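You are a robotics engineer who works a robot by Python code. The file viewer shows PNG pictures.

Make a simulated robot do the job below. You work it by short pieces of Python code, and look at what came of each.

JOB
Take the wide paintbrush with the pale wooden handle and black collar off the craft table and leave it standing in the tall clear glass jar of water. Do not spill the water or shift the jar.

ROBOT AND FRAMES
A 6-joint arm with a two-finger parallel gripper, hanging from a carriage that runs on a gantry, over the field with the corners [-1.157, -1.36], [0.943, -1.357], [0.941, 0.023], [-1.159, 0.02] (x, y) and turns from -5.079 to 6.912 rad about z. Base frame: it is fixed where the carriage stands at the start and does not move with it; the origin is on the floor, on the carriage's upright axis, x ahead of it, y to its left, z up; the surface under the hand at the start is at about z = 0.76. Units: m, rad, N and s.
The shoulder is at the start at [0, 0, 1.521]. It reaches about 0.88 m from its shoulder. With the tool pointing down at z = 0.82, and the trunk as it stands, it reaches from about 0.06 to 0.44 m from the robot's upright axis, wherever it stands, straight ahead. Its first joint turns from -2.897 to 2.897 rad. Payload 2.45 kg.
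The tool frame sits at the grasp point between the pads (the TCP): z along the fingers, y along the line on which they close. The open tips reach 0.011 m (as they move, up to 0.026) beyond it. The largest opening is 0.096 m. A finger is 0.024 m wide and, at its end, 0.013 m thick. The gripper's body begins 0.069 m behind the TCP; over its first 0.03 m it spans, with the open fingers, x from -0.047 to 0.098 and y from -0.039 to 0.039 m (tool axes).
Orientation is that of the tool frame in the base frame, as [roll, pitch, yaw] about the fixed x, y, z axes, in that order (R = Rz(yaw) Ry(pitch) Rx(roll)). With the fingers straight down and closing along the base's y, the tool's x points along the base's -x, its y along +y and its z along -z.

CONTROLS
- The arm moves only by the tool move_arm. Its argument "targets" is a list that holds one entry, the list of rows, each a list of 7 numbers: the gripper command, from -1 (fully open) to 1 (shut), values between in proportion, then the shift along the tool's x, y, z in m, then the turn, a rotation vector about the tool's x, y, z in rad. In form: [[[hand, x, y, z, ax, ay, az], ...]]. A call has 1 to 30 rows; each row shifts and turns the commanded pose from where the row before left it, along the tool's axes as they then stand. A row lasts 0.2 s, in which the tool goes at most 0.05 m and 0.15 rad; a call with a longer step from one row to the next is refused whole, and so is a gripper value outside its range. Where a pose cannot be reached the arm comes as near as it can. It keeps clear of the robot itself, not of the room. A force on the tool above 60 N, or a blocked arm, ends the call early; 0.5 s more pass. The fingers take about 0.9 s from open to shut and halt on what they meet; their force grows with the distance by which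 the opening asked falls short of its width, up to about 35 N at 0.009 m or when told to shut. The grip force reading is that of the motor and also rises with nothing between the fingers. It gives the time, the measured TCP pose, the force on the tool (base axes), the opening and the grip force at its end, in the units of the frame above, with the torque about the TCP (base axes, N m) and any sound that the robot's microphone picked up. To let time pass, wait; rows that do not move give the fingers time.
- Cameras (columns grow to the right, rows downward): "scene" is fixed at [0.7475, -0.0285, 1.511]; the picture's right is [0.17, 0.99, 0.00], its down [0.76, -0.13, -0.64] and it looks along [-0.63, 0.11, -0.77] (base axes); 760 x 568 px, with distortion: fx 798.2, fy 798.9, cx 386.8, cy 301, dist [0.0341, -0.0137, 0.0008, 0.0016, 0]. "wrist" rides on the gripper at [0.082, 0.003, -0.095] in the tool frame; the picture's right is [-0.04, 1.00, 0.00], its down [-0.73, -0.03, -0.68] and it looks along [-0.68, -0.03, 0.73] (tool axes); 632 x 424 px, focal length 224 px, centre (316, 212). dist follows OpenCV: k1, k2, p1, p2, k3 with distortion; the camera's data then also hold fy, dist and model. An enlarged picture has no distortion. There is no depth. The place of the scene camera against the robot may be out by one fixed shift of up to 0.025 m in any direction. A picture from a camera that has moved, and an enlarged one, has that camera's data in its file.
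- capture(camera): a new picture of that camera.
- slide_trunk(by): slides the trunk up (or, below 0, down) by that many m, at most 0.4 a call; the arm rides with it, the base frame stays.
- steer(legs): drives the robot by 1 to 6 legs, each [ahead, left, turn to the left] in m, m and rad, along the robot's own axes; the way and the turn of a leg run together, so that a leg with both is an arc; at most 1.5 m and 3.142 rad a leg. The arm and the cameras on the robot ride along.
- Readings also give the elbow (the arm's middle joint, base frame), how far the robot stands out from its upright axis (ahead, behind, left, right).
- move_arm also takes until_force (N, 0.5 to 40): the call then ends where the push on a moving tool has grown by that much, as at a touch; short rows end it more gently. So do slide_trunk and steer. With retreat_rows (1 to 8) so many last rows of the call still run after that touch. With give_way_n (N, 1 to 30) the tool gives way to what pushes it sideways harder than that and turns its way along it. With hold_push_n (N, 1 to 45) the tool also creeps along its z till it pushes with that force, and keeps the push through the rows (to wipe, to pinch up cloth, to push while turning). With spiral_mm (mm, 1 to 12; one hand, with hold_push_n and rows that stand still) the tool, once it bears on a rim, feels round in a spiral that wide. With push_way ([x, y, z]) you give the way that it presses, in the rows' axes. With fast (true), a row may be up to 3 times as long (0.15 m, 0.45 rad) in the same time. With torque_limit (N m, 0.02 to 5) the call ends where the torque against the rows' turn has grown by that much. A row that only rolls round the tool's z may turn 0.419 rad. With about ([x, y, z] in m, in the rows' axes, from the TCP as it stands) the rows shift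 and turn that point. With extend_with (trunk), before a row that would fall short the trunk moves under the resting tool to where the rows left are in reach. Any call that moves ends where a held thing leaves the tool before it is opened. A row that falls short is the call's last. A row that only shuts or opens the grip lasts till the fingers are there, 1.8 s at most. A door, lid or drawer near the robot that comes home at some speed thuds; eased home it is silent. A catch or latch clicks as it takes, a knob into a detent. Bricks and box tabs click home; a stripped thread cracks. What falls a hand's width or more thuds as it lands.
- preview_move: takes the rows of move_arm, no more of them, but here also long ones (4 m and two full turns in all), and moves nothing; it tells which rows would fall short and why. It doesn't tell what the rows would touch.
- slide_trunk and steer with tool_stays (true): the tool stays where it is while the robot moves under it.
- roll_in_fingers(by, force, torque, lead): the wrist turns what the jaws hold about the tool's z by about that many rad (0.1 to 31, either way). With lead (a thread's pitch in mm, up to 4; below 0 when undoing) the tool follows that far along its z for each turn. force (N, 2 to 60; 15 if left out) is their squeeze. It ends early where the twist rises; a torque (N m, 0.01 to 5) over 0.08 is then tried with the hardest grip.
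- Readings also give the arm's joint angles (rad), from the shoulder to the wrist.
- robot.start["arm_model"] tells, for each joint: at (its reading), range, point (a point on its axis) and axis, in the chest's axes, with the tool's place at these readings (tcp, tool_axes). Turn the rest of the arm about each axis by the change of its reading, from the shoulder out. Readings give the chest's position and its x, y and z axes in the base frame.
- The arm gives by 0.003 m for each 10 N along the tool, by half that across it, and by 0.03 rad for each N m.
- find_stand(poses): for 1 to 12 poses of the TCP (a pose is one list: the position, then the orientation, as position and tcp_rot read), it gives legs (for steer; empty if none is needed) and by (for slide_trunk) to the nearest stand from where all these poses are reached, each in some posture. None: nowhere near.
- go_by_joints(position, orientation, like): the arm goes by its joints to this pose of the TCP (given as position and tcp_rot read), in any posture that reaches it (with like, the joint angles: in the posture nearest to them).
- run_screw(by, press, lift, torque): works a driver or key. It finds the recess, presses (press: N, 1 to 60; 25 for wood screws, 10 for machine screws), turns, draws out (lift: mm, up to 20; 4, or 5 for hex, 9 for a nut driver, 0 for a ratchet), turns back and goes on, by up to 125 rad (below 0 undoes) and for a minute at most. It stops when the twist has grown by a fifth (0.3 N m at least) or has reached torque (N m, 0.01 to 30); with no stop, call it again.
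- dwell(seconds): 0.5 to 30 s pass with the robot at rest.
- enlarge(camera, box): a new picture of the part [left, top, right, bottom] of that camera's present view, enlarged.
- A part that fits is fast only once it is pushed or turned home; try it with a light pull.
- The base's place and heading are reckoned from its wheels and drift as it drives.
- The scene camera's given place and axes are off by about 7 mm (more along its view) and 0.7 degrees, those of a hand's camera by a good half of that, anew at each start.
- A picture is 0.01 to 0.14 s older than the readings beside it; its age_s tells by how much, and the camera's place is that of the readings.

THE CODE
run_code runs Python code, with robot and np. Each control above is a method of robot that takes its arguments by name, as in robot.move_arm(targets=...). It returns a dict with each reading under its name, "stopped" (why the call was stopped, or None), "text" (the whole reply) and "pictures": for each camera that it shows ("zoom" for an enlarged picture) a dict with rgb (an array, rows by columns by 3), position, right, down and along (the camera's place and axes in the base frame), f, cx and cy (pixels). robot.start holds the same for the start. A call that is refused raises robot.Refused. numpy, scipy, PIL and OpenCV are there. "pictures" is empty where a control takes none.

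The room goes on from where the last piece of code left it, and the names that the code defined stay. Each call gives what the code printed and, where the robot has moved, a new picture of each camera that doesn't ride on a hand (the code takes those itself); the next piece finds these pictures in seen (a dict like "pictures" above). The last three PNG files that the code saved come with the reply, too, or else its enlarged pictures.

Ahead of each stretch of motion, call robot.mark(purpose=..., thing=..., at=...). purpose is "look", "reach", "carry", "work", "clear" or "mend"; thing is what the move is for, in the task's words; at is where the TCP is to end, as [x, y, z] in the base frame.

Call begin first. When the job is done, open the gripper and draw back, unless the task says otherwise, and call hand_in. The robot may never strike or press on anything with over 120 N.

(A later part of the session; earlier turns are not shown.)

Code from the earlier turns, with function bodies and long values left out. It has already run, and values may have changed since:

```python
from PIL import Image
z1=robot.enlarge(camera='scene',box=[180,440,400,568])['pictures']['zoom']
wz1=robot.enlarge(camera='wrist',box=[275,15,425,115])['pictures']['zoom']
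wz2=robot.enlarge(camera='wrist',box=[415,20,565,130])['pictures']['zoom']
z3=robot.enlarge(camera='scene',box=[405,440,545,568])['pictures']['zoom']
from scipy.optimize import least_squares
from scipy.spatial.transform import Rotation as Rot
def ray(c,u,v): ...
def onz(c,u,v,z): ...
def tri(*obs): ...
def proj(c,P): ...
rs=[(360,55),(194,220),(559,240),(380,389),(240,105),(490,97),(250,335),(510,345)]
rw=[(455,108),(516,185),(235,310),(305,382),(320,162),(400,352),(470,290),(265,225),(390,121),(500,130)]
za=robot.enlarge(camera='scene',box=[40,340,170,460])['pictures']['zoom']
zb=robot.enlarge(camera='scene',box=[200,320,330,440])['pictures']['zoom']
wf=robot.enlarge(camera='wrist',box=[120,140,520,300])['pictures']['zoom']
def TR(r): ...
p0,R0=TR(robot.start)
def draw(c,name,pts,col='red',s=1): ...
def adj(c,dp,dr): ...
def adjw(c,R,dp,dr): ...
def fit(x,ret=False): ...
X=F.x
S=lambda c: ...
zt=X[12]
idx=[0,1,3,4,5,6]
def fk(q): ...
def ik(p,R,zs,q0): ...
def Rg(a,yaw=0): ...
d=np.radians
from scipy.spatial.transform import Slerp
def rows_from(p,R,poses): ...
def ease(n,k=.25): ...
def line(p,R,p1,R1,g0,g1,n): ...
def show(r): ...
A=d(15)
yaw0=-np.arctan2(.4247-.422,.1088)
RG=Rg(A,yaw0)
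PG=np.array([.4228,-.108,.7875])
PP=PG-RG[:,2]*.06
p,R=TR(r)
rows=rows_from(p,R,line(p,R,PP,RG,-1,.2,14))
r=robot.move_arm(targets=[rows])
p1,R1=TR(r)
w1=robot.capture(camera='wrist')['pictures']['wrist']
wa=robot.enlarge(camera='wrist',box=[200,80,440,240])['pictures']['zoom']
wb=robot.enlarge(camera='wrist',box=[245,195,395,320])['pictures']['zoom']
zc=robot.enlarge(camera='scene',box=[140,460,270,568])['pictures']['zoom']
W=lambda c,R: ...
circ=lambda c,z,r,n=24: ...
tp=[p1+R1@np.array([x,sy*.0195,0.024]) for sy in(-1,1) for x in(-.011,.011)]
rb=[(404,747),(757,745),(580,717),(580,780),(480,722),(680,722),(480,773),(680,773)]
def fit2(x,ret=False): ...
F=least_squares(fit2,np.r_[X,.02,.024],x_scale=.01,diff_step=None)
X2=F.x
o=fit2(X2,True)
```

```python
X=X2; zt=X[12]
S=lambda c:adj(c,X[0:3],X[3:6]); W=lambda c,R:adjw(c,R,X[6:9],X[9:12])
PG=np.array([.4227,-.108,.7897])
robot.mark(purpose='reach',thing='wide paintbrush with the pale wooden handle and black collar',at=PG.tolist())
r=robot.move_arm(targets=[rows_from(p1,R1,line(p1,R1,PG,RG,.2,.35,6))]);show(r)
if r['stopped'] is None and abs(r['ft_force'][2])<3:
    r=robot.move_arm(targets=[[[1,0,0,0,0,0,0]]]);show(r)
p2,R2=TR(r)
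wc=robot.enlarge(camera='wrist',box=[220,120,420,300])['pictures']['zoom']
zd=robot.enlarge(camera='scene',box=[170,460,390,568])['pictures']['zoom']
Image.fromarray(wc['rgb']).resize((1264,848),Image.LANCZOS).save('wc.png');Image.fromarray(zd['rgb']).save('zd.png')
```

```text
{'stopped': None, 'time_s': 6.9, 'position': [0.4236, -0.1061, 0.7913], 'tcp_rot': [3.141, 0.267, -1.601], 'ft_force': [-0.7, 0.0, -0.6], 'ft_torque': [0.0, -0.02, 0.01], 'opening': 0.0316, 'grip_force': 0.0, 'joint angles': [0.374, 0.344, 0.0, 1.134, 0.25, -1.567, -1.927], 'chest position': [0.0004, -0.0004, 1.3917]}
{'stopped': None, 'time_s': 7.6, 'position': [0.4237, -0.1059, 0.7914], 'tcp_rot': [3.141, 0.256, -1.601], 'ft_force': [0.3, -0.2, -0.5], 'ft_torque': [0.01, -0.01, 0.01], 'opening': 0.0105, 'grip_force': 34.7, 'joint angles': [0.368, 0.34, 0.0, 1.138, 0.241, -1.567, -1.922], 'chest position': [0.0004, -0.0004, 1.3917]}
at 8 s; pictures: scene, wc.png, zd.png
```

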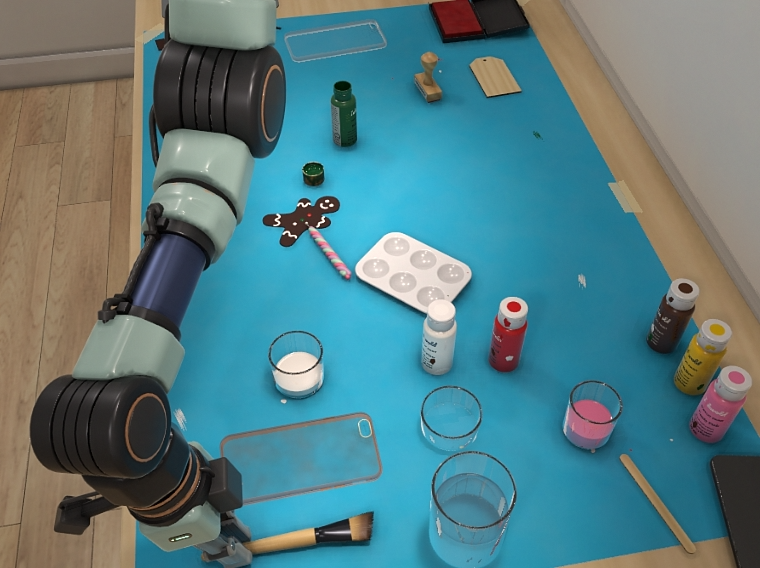

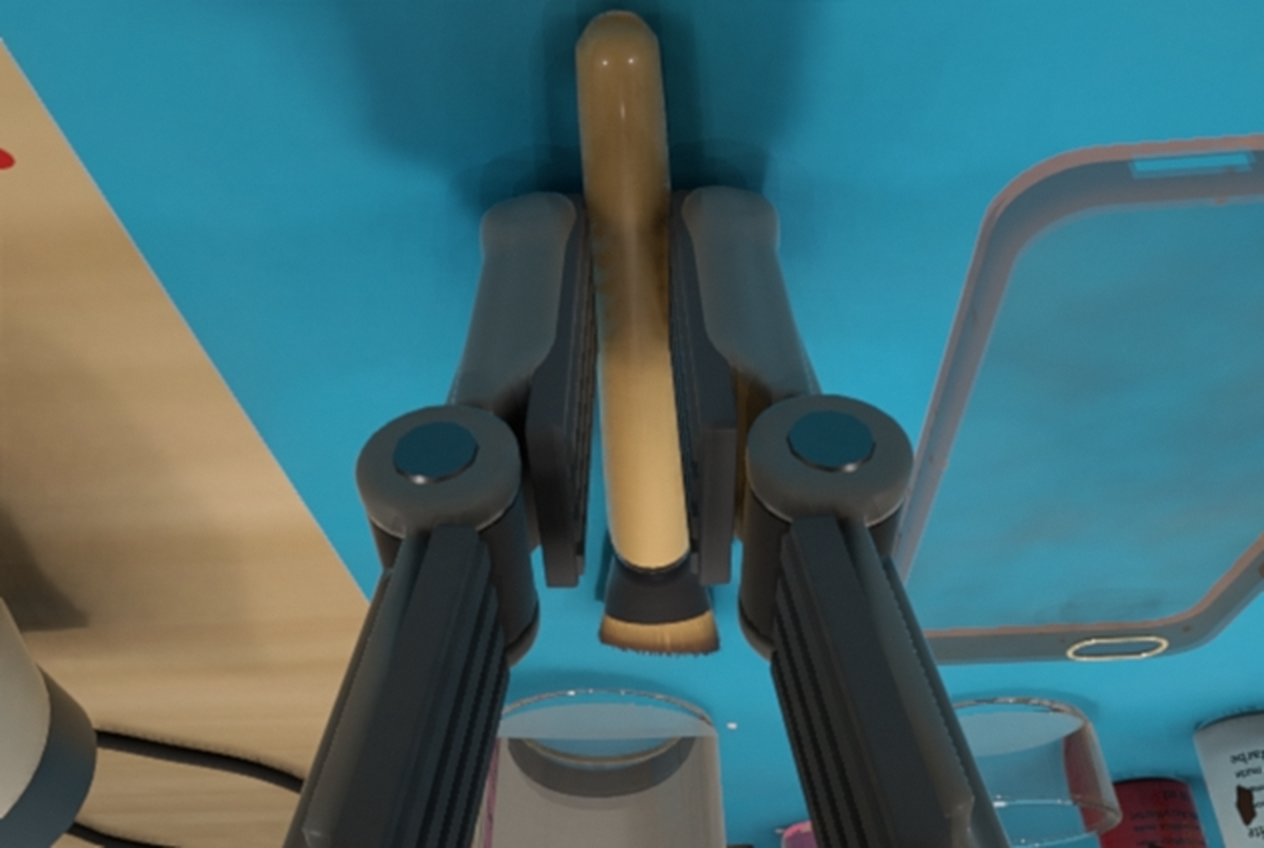

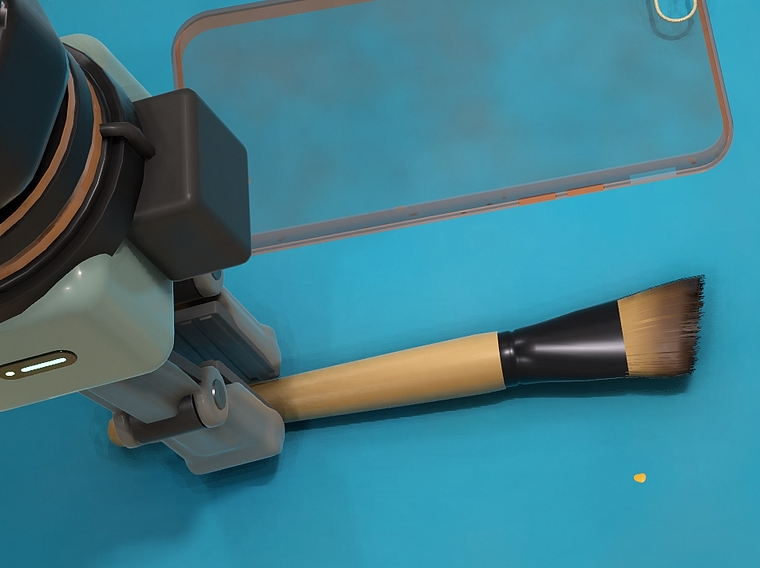

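```python
B={}
for k,(a,b) in dict(tip=((704,276),(719,651)),short=((692,373),(600,641)),end=((109,432),(618,12)),c1=((618,300),(711,611)),c2=((628,377),(604,614))).items():
    P,e=tri((S(zd),*a),(W(wc,R2),b[0]/2,b[1]/2));B[k]=R2.T@(P-p2);print(k,P,e[0],B[k])
head=(B['tip']+B['short'])/2; ax=head-B['end'];print(np.linalg.norm(ax));ax/=np.linalg.norm(ax);print(head,ax,R2@ax)
J=np.array([X[15],X[16]]);zr=X[17]
def pose_for(headpos,lean,yaw):
    # brush axis (to the bristles) leans by lean; hand on the side the bristles lean to
    u=np.array([-np.sin(yaw),np.cos(yaw),0]); a=u*np.sin(lean)+np.array([0,0,-np.cos(lean)])
    y=np.array([-np.cos(yaw),-np.sin(yaw),0])
    yt=np.array([0,1.,0]);yt=yt-ax*(ax@yt);yt/=np.linalg.norm(yt)
    R=np.c_[a,y,np.cross(a,y)]@np.c_[ax,yt,np.cross(ax,yt)].T
    return headpos-R@head,R
YAW=d(50);u=np.array([-np.sin(YAW),np.cos(YAW),0])
PA,RA=pose_for(np.r_[J,zr+.025],d(17),YAW);print(PA,RA)
def carry(n):
    sl=Slerp([0,1],Rot.from_matrix([R2,RA]));out=[]
    sm=lambda t:(lambda t:t*t*(3-2*t))(np.clip(t,0,1))
    for s in (np.arange(n)+1)/n:
        p=p2.copy();p[2]+=(PA[2]-p2[2])*sm(s/.72)+.015*np.sin(np.pi*sm(s))**2
        p[:2]+=(PA[:2]-p2[:2])*sm((s-.15)/.85)
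        out.append((p,sl(sm((s-.08)/.92)).as_matrix(),1))
    return out
cp=carry(24);q=np.array(r['joint angles'])[idx]
for p,R,g in cp:
    q,e=ik(p,R,1.3917,q);h=p+R@head
    print(p,'head',h,'dist to jar %.3f'%np.linalg.norm(h[:2]-J),q.round(2),round(e,4))
rows=rows_from(p2,R2,cp);print(max(np.linalg.norm(x[1:4]) for x in rows),max(np.linalg.norm(x[4:]) for x in rows))
print(robot.preview_move(targets=[rows])['text'])
```

```text
tip [0.4101 0.0286 0.7695] [ 0.0001 -0.     -0.    ] [-0.1241  0.0177  0.0551]
short [0.4371 0.0208 0.7692] [ 0. -0. -0.] [-0.1173 -0.0096  0.0536]
end [ 0.4232 -0.1369  0.7627] [-0.0002  0.0001  0.0001] [ 0.0373 -0.0004  0.0199]
c1 [0.4126 0.004  0.7698] [-0.0003  0.0001  0.0002] [-0.1005  0.0144  0.0487]
c2 [0.4352 0.0035 0.7699] [-0.0003  0.0001  0.0001] [-0.1007 -0.0082  0.0486]
0.16174382397899087
[-0.1207  0.004   0.0544] [-0.9767  0.0276  0.2127] [0.0024 0.9991 0.0415]
[0.4539 0.1044 1.013 ] [[ 0.3573 -0.6487  0.6719]
 [-0.335  -0.7606 -0.5561]
 [ 0.8718 -0.0264 -0.4891]]
[ 0.4237 -0.1059  0.7935] head [0.4236 0.0247 0.7715] dist to jar 0.089 [ 0.37  0.34  1.15  0.24 -1.57 -1.92] 0.0
[ 0.4237 -0.1059  0.7997] head [0.4236 0.0247 0.7777] dist to jar 0.089 [ 0.37  0.34  1.17  0.24 -1.59 -1.91] 0.0
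[ 0.4237 -0.1059  0.8094] head [0.423  0.0245 0.7863] dist to jar 0.090 [ 0.36  0.33  1.22  0.23 -1.63 -1.91] 0.0
[ 0.4237 -0.1057  0.8223] head [0.4216 0.0242 0.7963] dist to jar 0.090 [ 0.35  0.31  1.29  0.22 -1.66 -1.9 ] 0.0
[ 0.4241 -0.1031  0.8381] head [0.4197 0.0257 0.8076] dist to jar 0.089 [ 0.33  0.29  1.38  0.19 -1.7  -1.9 ] 0.0
[ 0.4249 -0.0979  0.8563] head [0.4176 0.0293 0.8199] dist to jar 0.087 [ 0.3   0.27  1.47  0.16 -1.74 -1.89] 0.0
[ 0.4259 -0.0903  0.8765] head [0.4156 0.0343 0.8329] dist to jar 0.083 [ 0.26  0.25  1.57  0.11 -1.78 -1.89] 0.0
[ 0.4273 -0.0808  0.8979] head [0.4137 0.0404 0.8462] dist to jar 0.078 [ 0.21  0.23  1.66  0.06 -1.81 -1.89] 0.0
[ 0.4289 -0.0695  0.9197] head [0.4121 0.0471 0.8593] dist to jar 0.072 [ 0.16  0.22  1.75 -0.01 -1.85 -1.9 ] 0.0
[ 0.4308 -0.0568  0.941 ] head [0.411  0.0541 0.8714] dist to jar 0.067 [ 0.09  0.21  1.83 -0.09 -1.87 -1.91] 0.0
[ 0.4327 -0.043   0.9609] head [0.4106 0.0611 0.882 ] dist to jar 0.061 [ 0.02  0.2   1.9  -0.17 -1.89 -1.93] 0.0
[ 0.4348 -0.0283  0.9786] head [0.4109 0.0678 0.8906] dist to jar 0.055 [-0.06  0.2   1.95 -0.26 -1.89 -1.95] 0.0
[ 0.437  -0.0131  0.9934] head [0.412  0.074  0.8969] dist to jar 0.050 [-0.14  0.19  1.98 -0.36 -1.88 -1.97] 0.0
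[0.4392 0.0024 1.005 ] head [0.414  0.0799 0.9006] dist to jar 0.044 [-0.22  0.19  2.   -0.46 -1.86 -2.  ] 0.0
[0.4415 0.0177 1.013 ] head [0.4167 0.0852 0.9018] dist to jar 0.038 [-0.3   0.18  2.   -0.55 -1.83 -2.01] 0.0
[0.4436 0.0328 1.0175] head [0.4201 0.0901 0.9005] dist to jar 0.033 [-0.37  0.17  1.99 -0.63 -1.79 -2.02] 0.0
[0.4457 0.0471 1.0183] head [0.4239 0.0945 0.8966] dist to jar 0.027 [-0.43  0.16  1.97 -0.71 -1.74 -2.02] 0.0
[0.4476 0.0605 1.0164] head [0.4281 0.0985 0.891 ] dist to jar 0.021 [-0.49  0.15  1.94 -0.78 -1.69 -2.01] 0.0
[0.4493 0.0727 1.0148] head [0.4322 0.102  0.8868] dist to jar 0.016 [-0.53  0.14  1.9  -0.85 -1.65 -2.  ] 0.0
[0.4509 0.0833 1.0138] head [0.4361 0.1052 0.8841] dist to jar 0.011 [-0.57  0.14  1.87 -0.9  -1.62 -1.99] 0.0
[0.4521 0.0921 1.0133] head [0.4396 0.1078 0.8824] dist to jar 0.006 [-0.6   0.14  1.84 -0.95 -1.59 -1.99] 0.0
[0.4531 0.0988 1.0131] head [0.4423 0.1098 0.8816] dist to jar 0.003 [-0.62  0.14  1.82 -0.98 -1.57 -1.98] 0.0
[0.4537 0.103  1.013 ] head [0.4441 0.1111 0.8812] dist to jar 0.001 [-0.64  0.14  1.81 -1.   -1.56 -1.98] 0.0
[0.4539 0.1044 1.013 ] head [0.4447 0.1116 0.8811] dist to jar 0.000 [-0.64  0.14  1.8  -1.01 -1.56 -1.98] 0.0
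0.024893559249059793 0.10457275613542016
every row is in reach
at 8 s; pictures: scene
```

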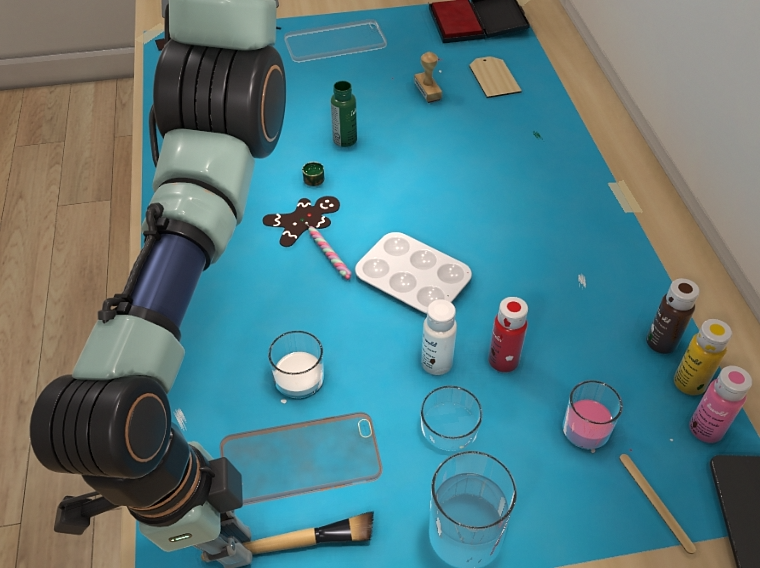

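```python
rows=rows_from(p2,R2,carry(21))
robot.mark(purpose='carry',thing='wide paintbrush to the tall clear glass jar of water',at=PA.tolist())
r=robot.move_arm(targets=[rows]);show(r)
p3,R3=TR(r)
wd=robot.enlarge(camera='wrist',box=[230,130,410,340])['pictures']['zoom']
ze=robot.enlarge(camera='scene',box=[360,380,610,568])['pictures']['zoom']
pts=[p3+R3@v for v in B.values()]+circ(J,zr,X[18])
draw(W(wd,R3),'wd.png',pts,s=2);draw(S(ze),'ze.png',pts)
```

```text
{'stopped': None, 'time_s': 12.4, 'position': [0.4527, 0.1016, 1.0139], 'tcp_rot': [-3.089, -1.06, -0.749], 'ft_force': [0.1, 1.4, -0.3], 'ft_torque': [0.01, -0.01, -0.02], 'opening': 0.0105, 'grip_force': 34.8, 'joint angles': [-0.637, 0.129, 0.0, 1.819, -1.007, -1.555, -1.986], 'chest position': [0.0004, -0.0004, 1.3917]}
at 12 s; pictures: scene, wd.png, ze.png
```

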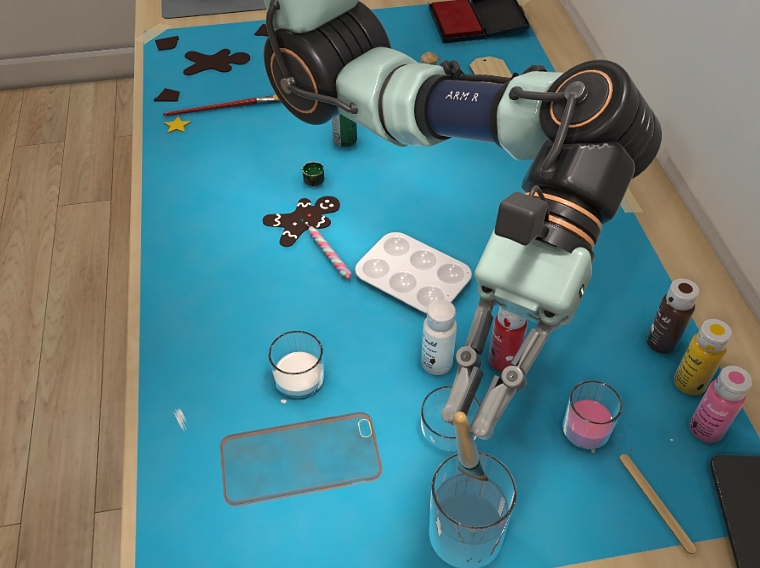

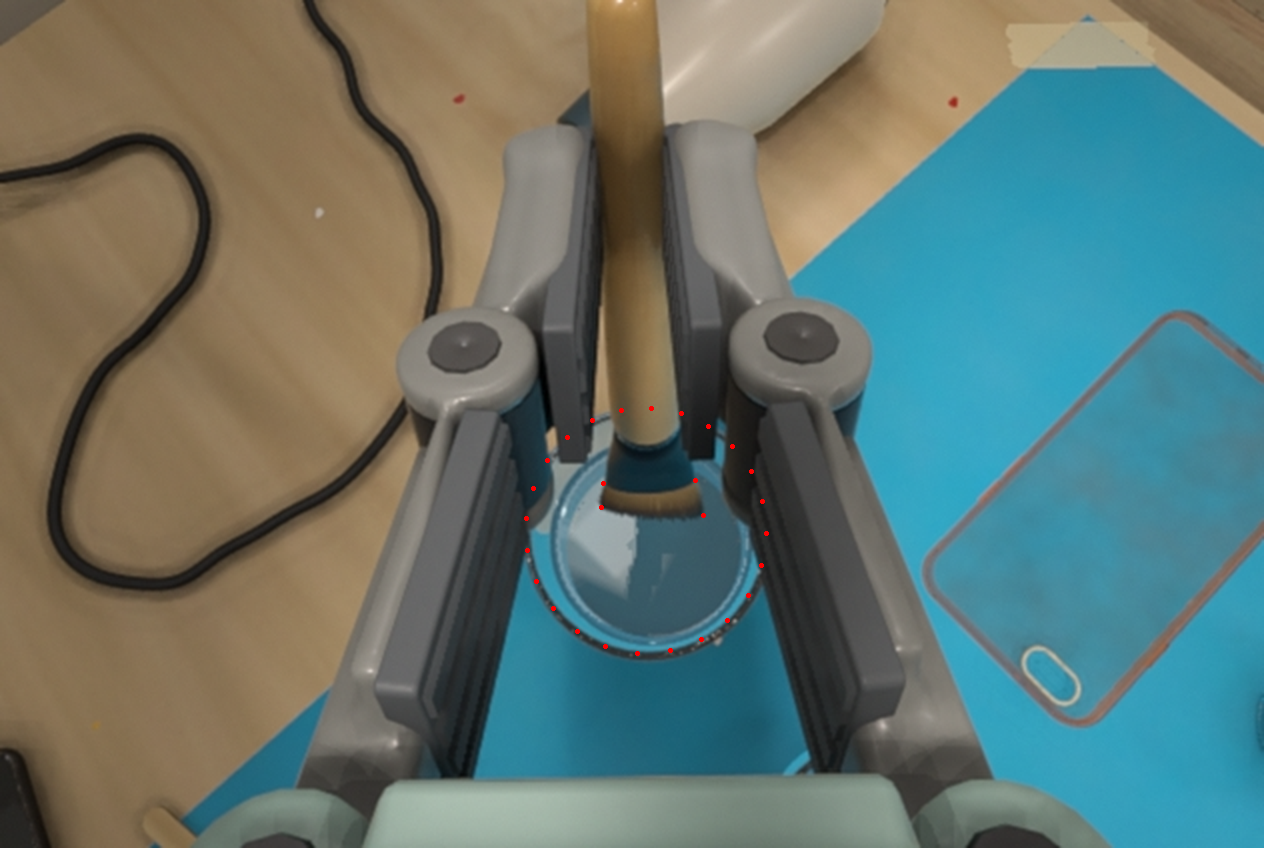

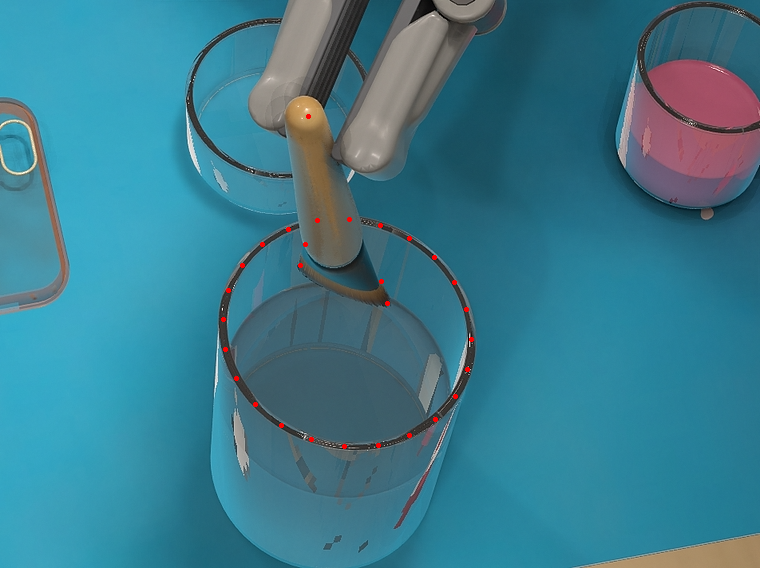

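```python
def down_pose(s,zend):
    h=np.r_[J+u[:2]*.016*s**1.5,zr+.025+(zend-zr-.025)*s]
    return (*pose_for(h,d(17+7*s),YAW),1)
ps=[down_pose(s,.781) for s in ease(10)]
PE,RE=pose_for(np.r_[J+u[:2]*.016,.770],d(24),YAW)
robot.mark(purpose='carry',thing='wide paintbrush into the tall clear glass jar of water',at=PE.tolist())
r=robot.move_arm(targets=[rows_from(p3,R3,ps)]);show(r)
p4,R4=TR(r);print(p4+R4@head,p4+R4@B['tip'])
if r['stopped'] is None:
    dz=R4.T@np.array([0,0,-.0016])
    r=robot.move_arm(targets=[[[1,*map(float,dz),0,0,0]]*10],until_force=2);show(r);print(r['text'])
p5,R5=TR(r);print(p5+R5@head,p5+R5@B['tip'])
we=robot.enlarge(camera='wrist',box=[220,110,420,340])['pictures']['zoom']
zf=robot.enlarge(camera='scene',box=[360,380,610,568])['pictures']['zoom']
pts=[p5+R5@v for v in B.values()]+circ(J,zr,X[18])
draw(W(we,R5),'we.png',pts,s=2);draw(S(zf),'zf.png',pts)
```

```text
{'stopped': None, 'time_s': 14.8, 'position': [0.4543, 0.1055, 0.9107], 'tcp_rot': [-3.094, -0.935, -0.749], 'ft_force': [0.4, -0.5, 0.1], 'ft_torque': [-0.03, 0.03, -0.01], 'opening': 0.0105, 'grip_force': 35.1, 'joint angles': [-0.604, 0.122, 0.0, 1.56, -0.899, -1.417, -1.791], 'chest position': [0.0004, -0.0004, 1.3917]}
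[0.4329 0.1234 0.7812] [0.423  0.1141 0.7777]
{'stopped': "stopped in row 9: the force on the tool changed by as much as was asked; the commanded pose now lies on the row's line, as far along as the tool got", 'time_s': 17.0, 'position': [0.454, 0.1066, 0.901], 'tcp_rot': [-3.094, -0.935, -0.747], 'ft_force': [0.9, -0.4, 0.5], 'ft_torque': [0.03, 0.0, 0.02], 'opening': 0.0105, 'grip_force': 34.6, 'joint angles': [-0.606, 0.122, 0.0, 1.525, -0.904, -1.396, -1.765], 'chest position': [0.0004, -0.0004, 1.3917]}
time_s: 17.0
position: [0.454, 0.1066, 0.901]
tcp_rot: [-3.094, -0.935, -0.747]
ft_force: [0.9, -0.4, 0.5]
ft_torque: [0.03, 0.0, 0.02]
opening: 0.0105
grip_force: 34.6
joint angles: [-0.606, 0.122, 0.0, 1.525, -0.904, -1.396, -1.765]
elbow: [0.0658, 0.0475, 1.0423]
joints allow a turn about the tool's z of: [4.712, -1.222]
trunk travel left (down, up): [-0.345, 0.257]
robot x, y, heading: [-0.0034, -0.0015, 0.002]
stands out: [0.487, 0.096, 0.284, 0.126]
chest position: [0.0004, -0.0004, 1.3917]
chest axes: [[1.0, 0.0, 0.0], [0.0, 1.0, 0.0], [0.0, 0.0, 1.0]]
stopped in row 9: the force on the tool changed by as much as was asked; the commanded pose now lies on the row's line, as far along as the tool got
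[0.4326 0.1245 0.7715] [0.4227 0.1151 0.768 ]
at 17 s; pictures: scene, we.png, zf.png
```

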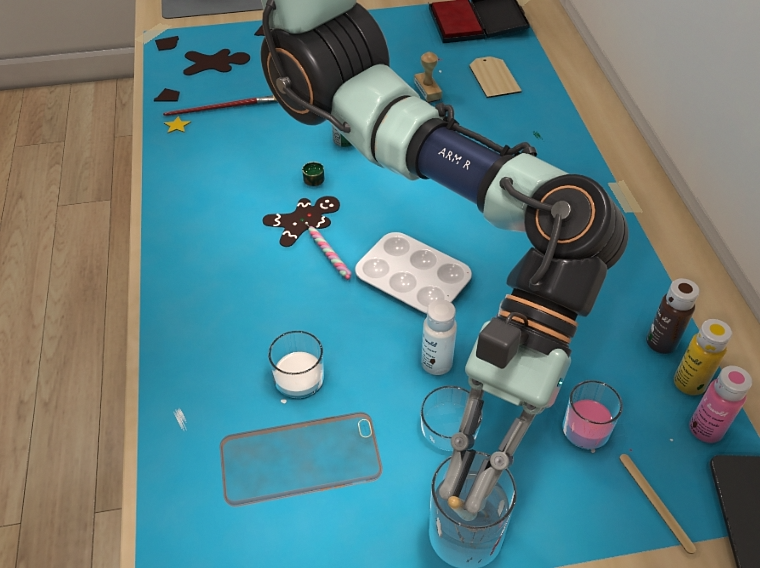

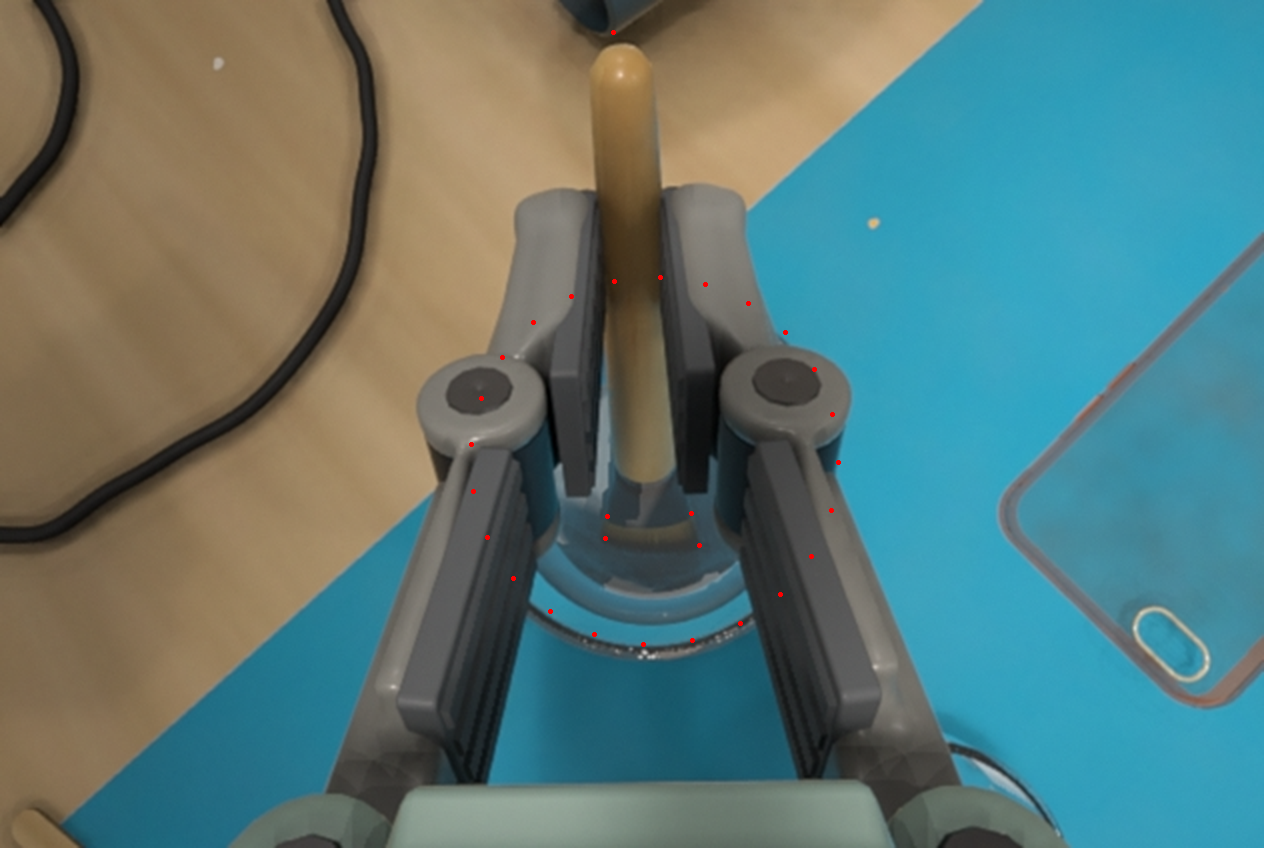

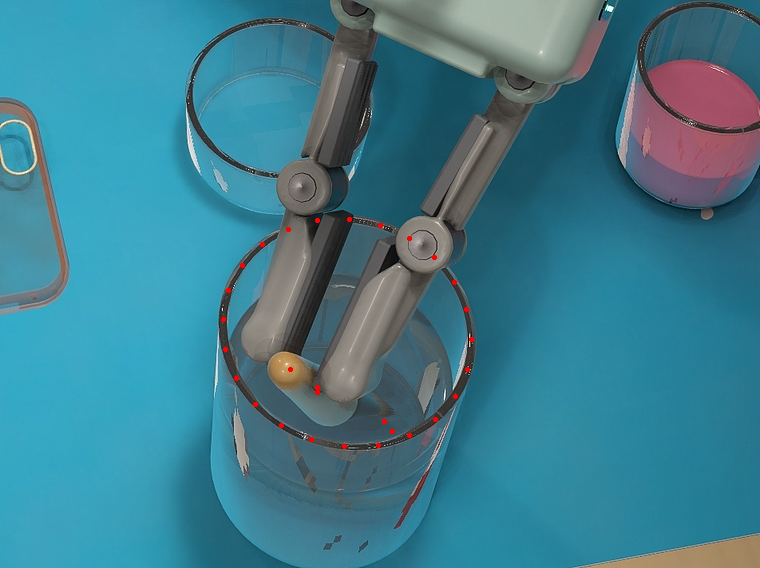

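```python
PC=p5-R5[:,2]*.10+np.array([0,0,.03])
robot.mark(purpose='clear',thing='wide paintbrush standing in the jar',at=PC.tolist())
rows=[[.55,0,0,0,0,0,0],[.1,0,0,0,0,0,0]]+rows_from(p5,R5,line(p5,R5,PC,R5,0,-1,8))
r=robot.move_arm(targets=[rows]);show(r);print(r['text'])
p6,R6=TR(r)
wg=robot.enlarge(camera='wrist',box=[220,80,420,300])['pictures']['zoom']
zg=robot.enlarge(camera='scene',box=[360,380,610,568])['pictures']['zoom']
draw(W(wg,R6),'wg.png',circ(J,zr,X[18]),s=2);draw(S(zg),'zg.png',circ(J,zr,X[18]))
```

```text
{'stopped': None, 'time_s': 20.1, 'position': [0.3915, 0.156, 0.9909], 'tcp_rot': [-3.087, -0.933, -0.754], 'ft_force': [0.2, 0.0, 0.0], 'ft_torque': [-0.01, -0.03, -0.04], 'opening': 0.0959, 'grip_force': 0.0, 'joint angles': [-0.817, 0.108, 0.0, 1.845, -0.951, -1.744, -1.88], 'chest position': [0.0004, -0.0004, 1.3917]}
time_s: 20.1
position: [0.3915, 0.156, 0.9909]
tcp_rot: [-3.087, -0.933, -0.754]
ft_force: [0.2, 0.0, 0.0]
ft_torque: [-0.01, -0.03, -0.04]
opening: 0.0959
grip_force: 0.0
joint angles: [-0.817, 0.108, 0.0, 1.845, -0.951, -1.744, -1.88]
elbow: [0.049, 0.0541, 1.0441]
joints allow a turn about the tool's z of: [4.887, -1.047]
trunk travel left (down, up): [-0.345, 0.257]
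robot x, y, heading: [-0.0034, -0.0015, 0.002]
stands out: [0.443, 0.097, 0.334, 0.126]
chest position: [0.0004, -0.0004, 1.3917]
chest axes: [[1.0, 0.0, 0.0], [0.0, 1.0, 0.0], [0.0, 0.0, 1.0]]
at 20 s; pictures: scene, wg.png, zg.png
```

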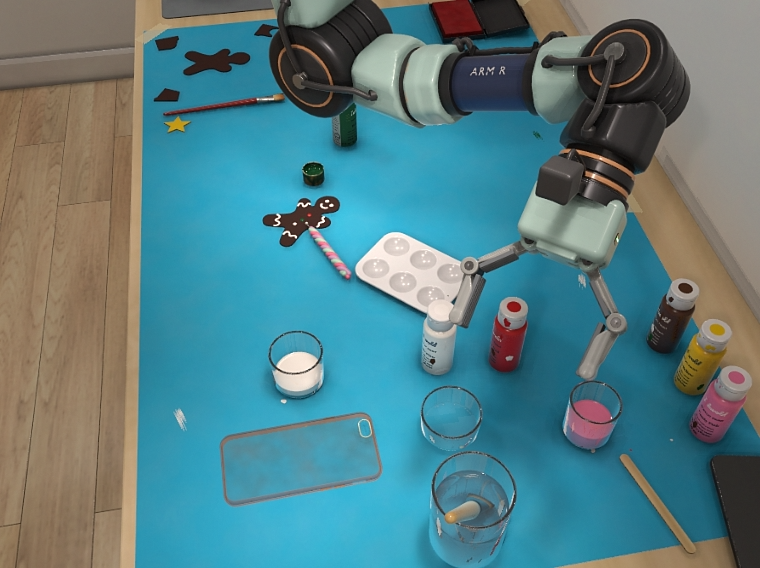

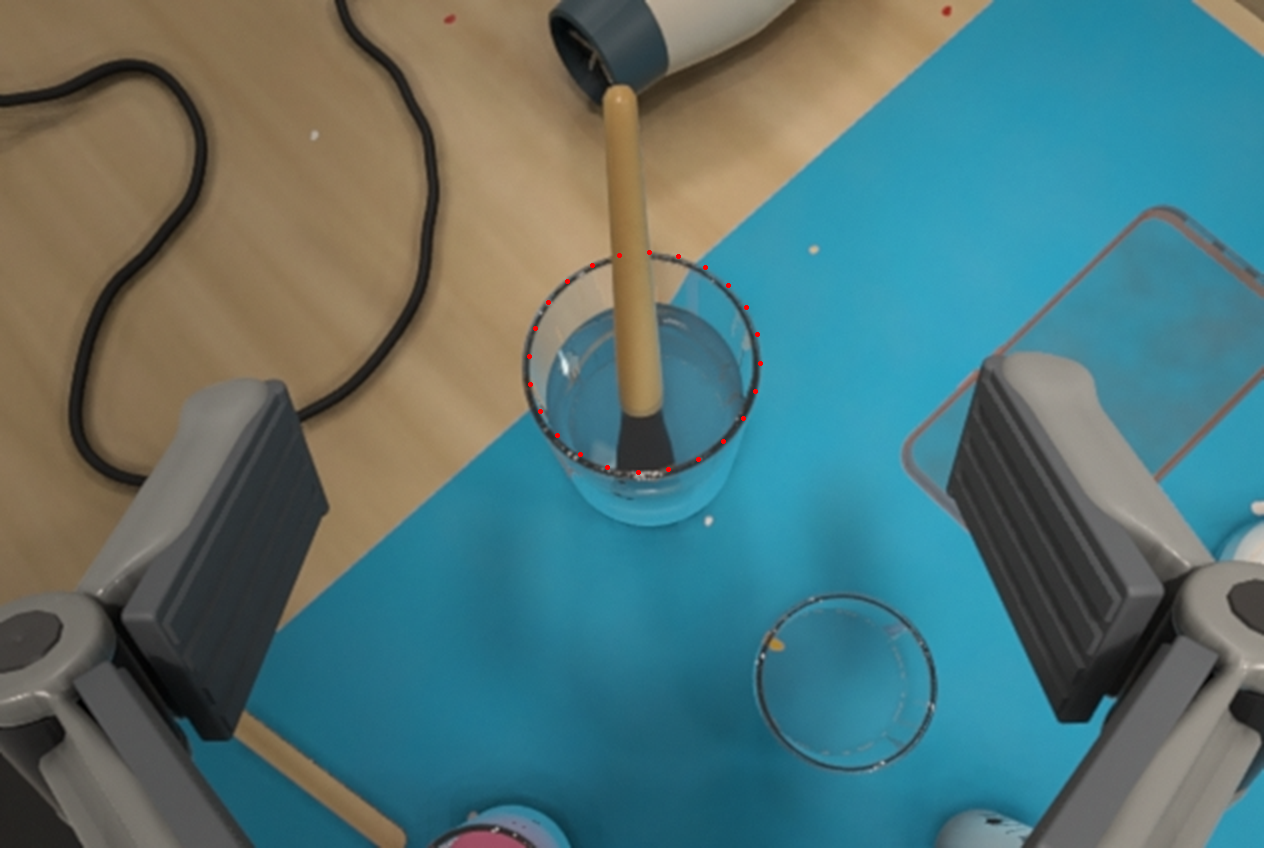

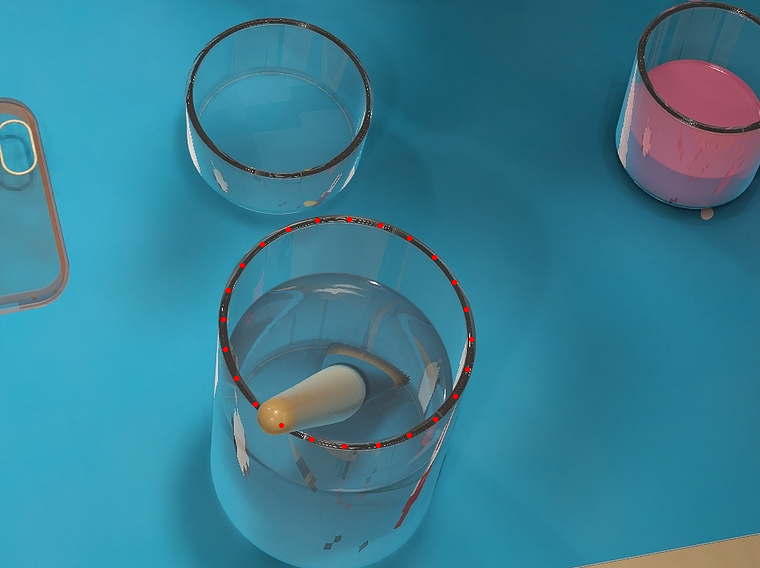

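```python
robot.dwell(seconds=1.5)
zh=robot.enlarge(camera='scene',box=[405,440,545,568])['pictures']['zoom']
zi=robot.enlarge(camera='scene',box=[360,380,610,568])['pictures']['zoom']
Image.fromarray(np.hstack([z3['rgb'],zh['rgb']])).save('cmp.png');Image.fromarray(zi['rgb']).save('zi.png')
e,_=tri((S(zg),273,415),(W(wg,R6),620/2,92/2));print('handle end',e)
```

```text
handle end [0.4884 0.0774 0.9056]
at 22 s; pictures: scene, cmp.png, zi.png
```

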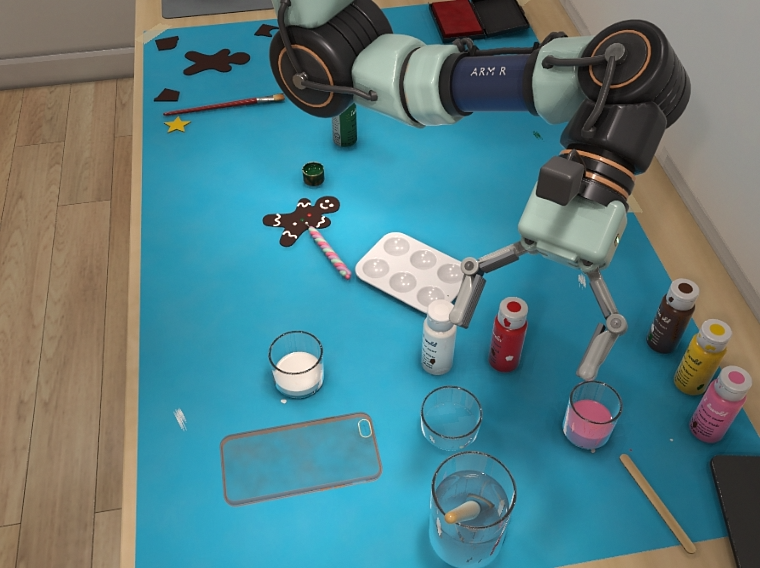

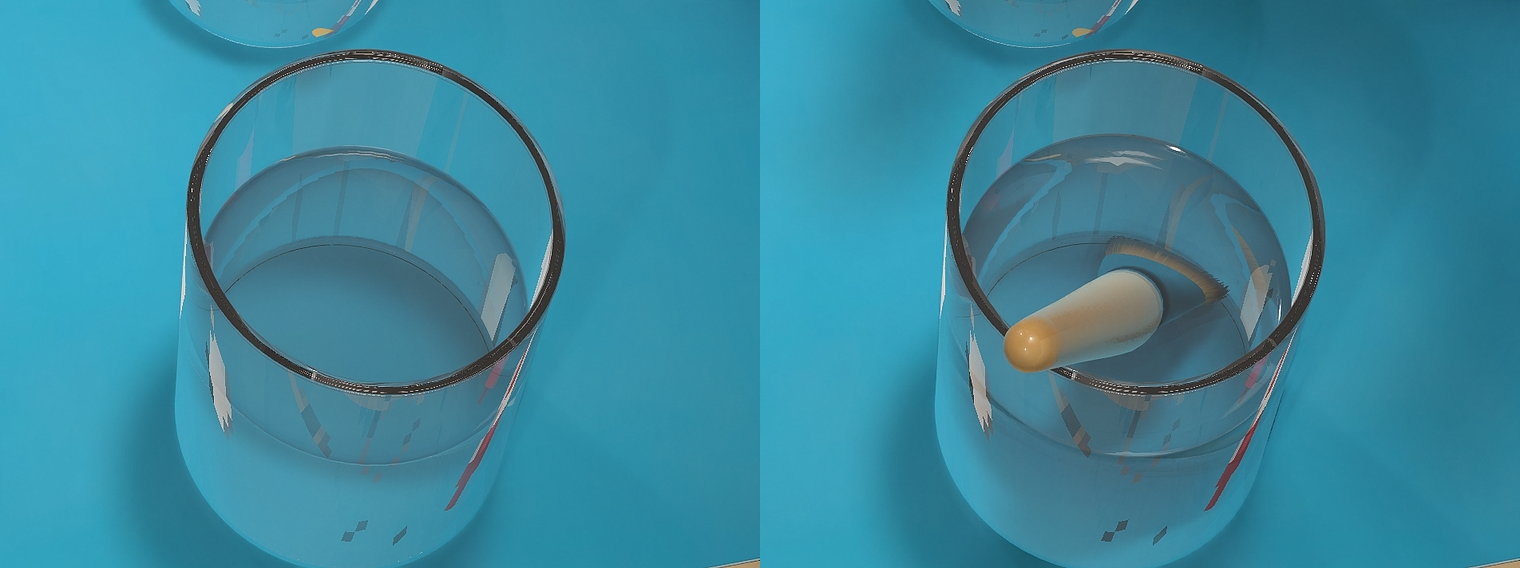

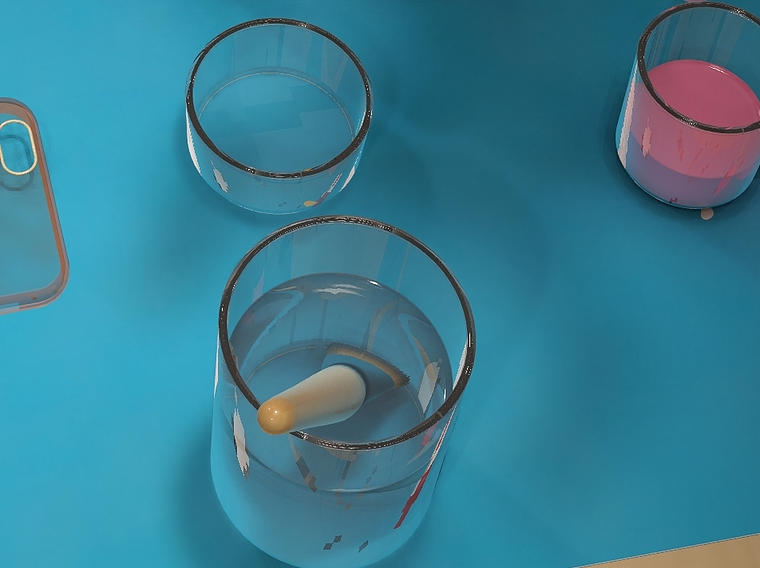

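Request:
hand_in()

```text
Handed in.
```

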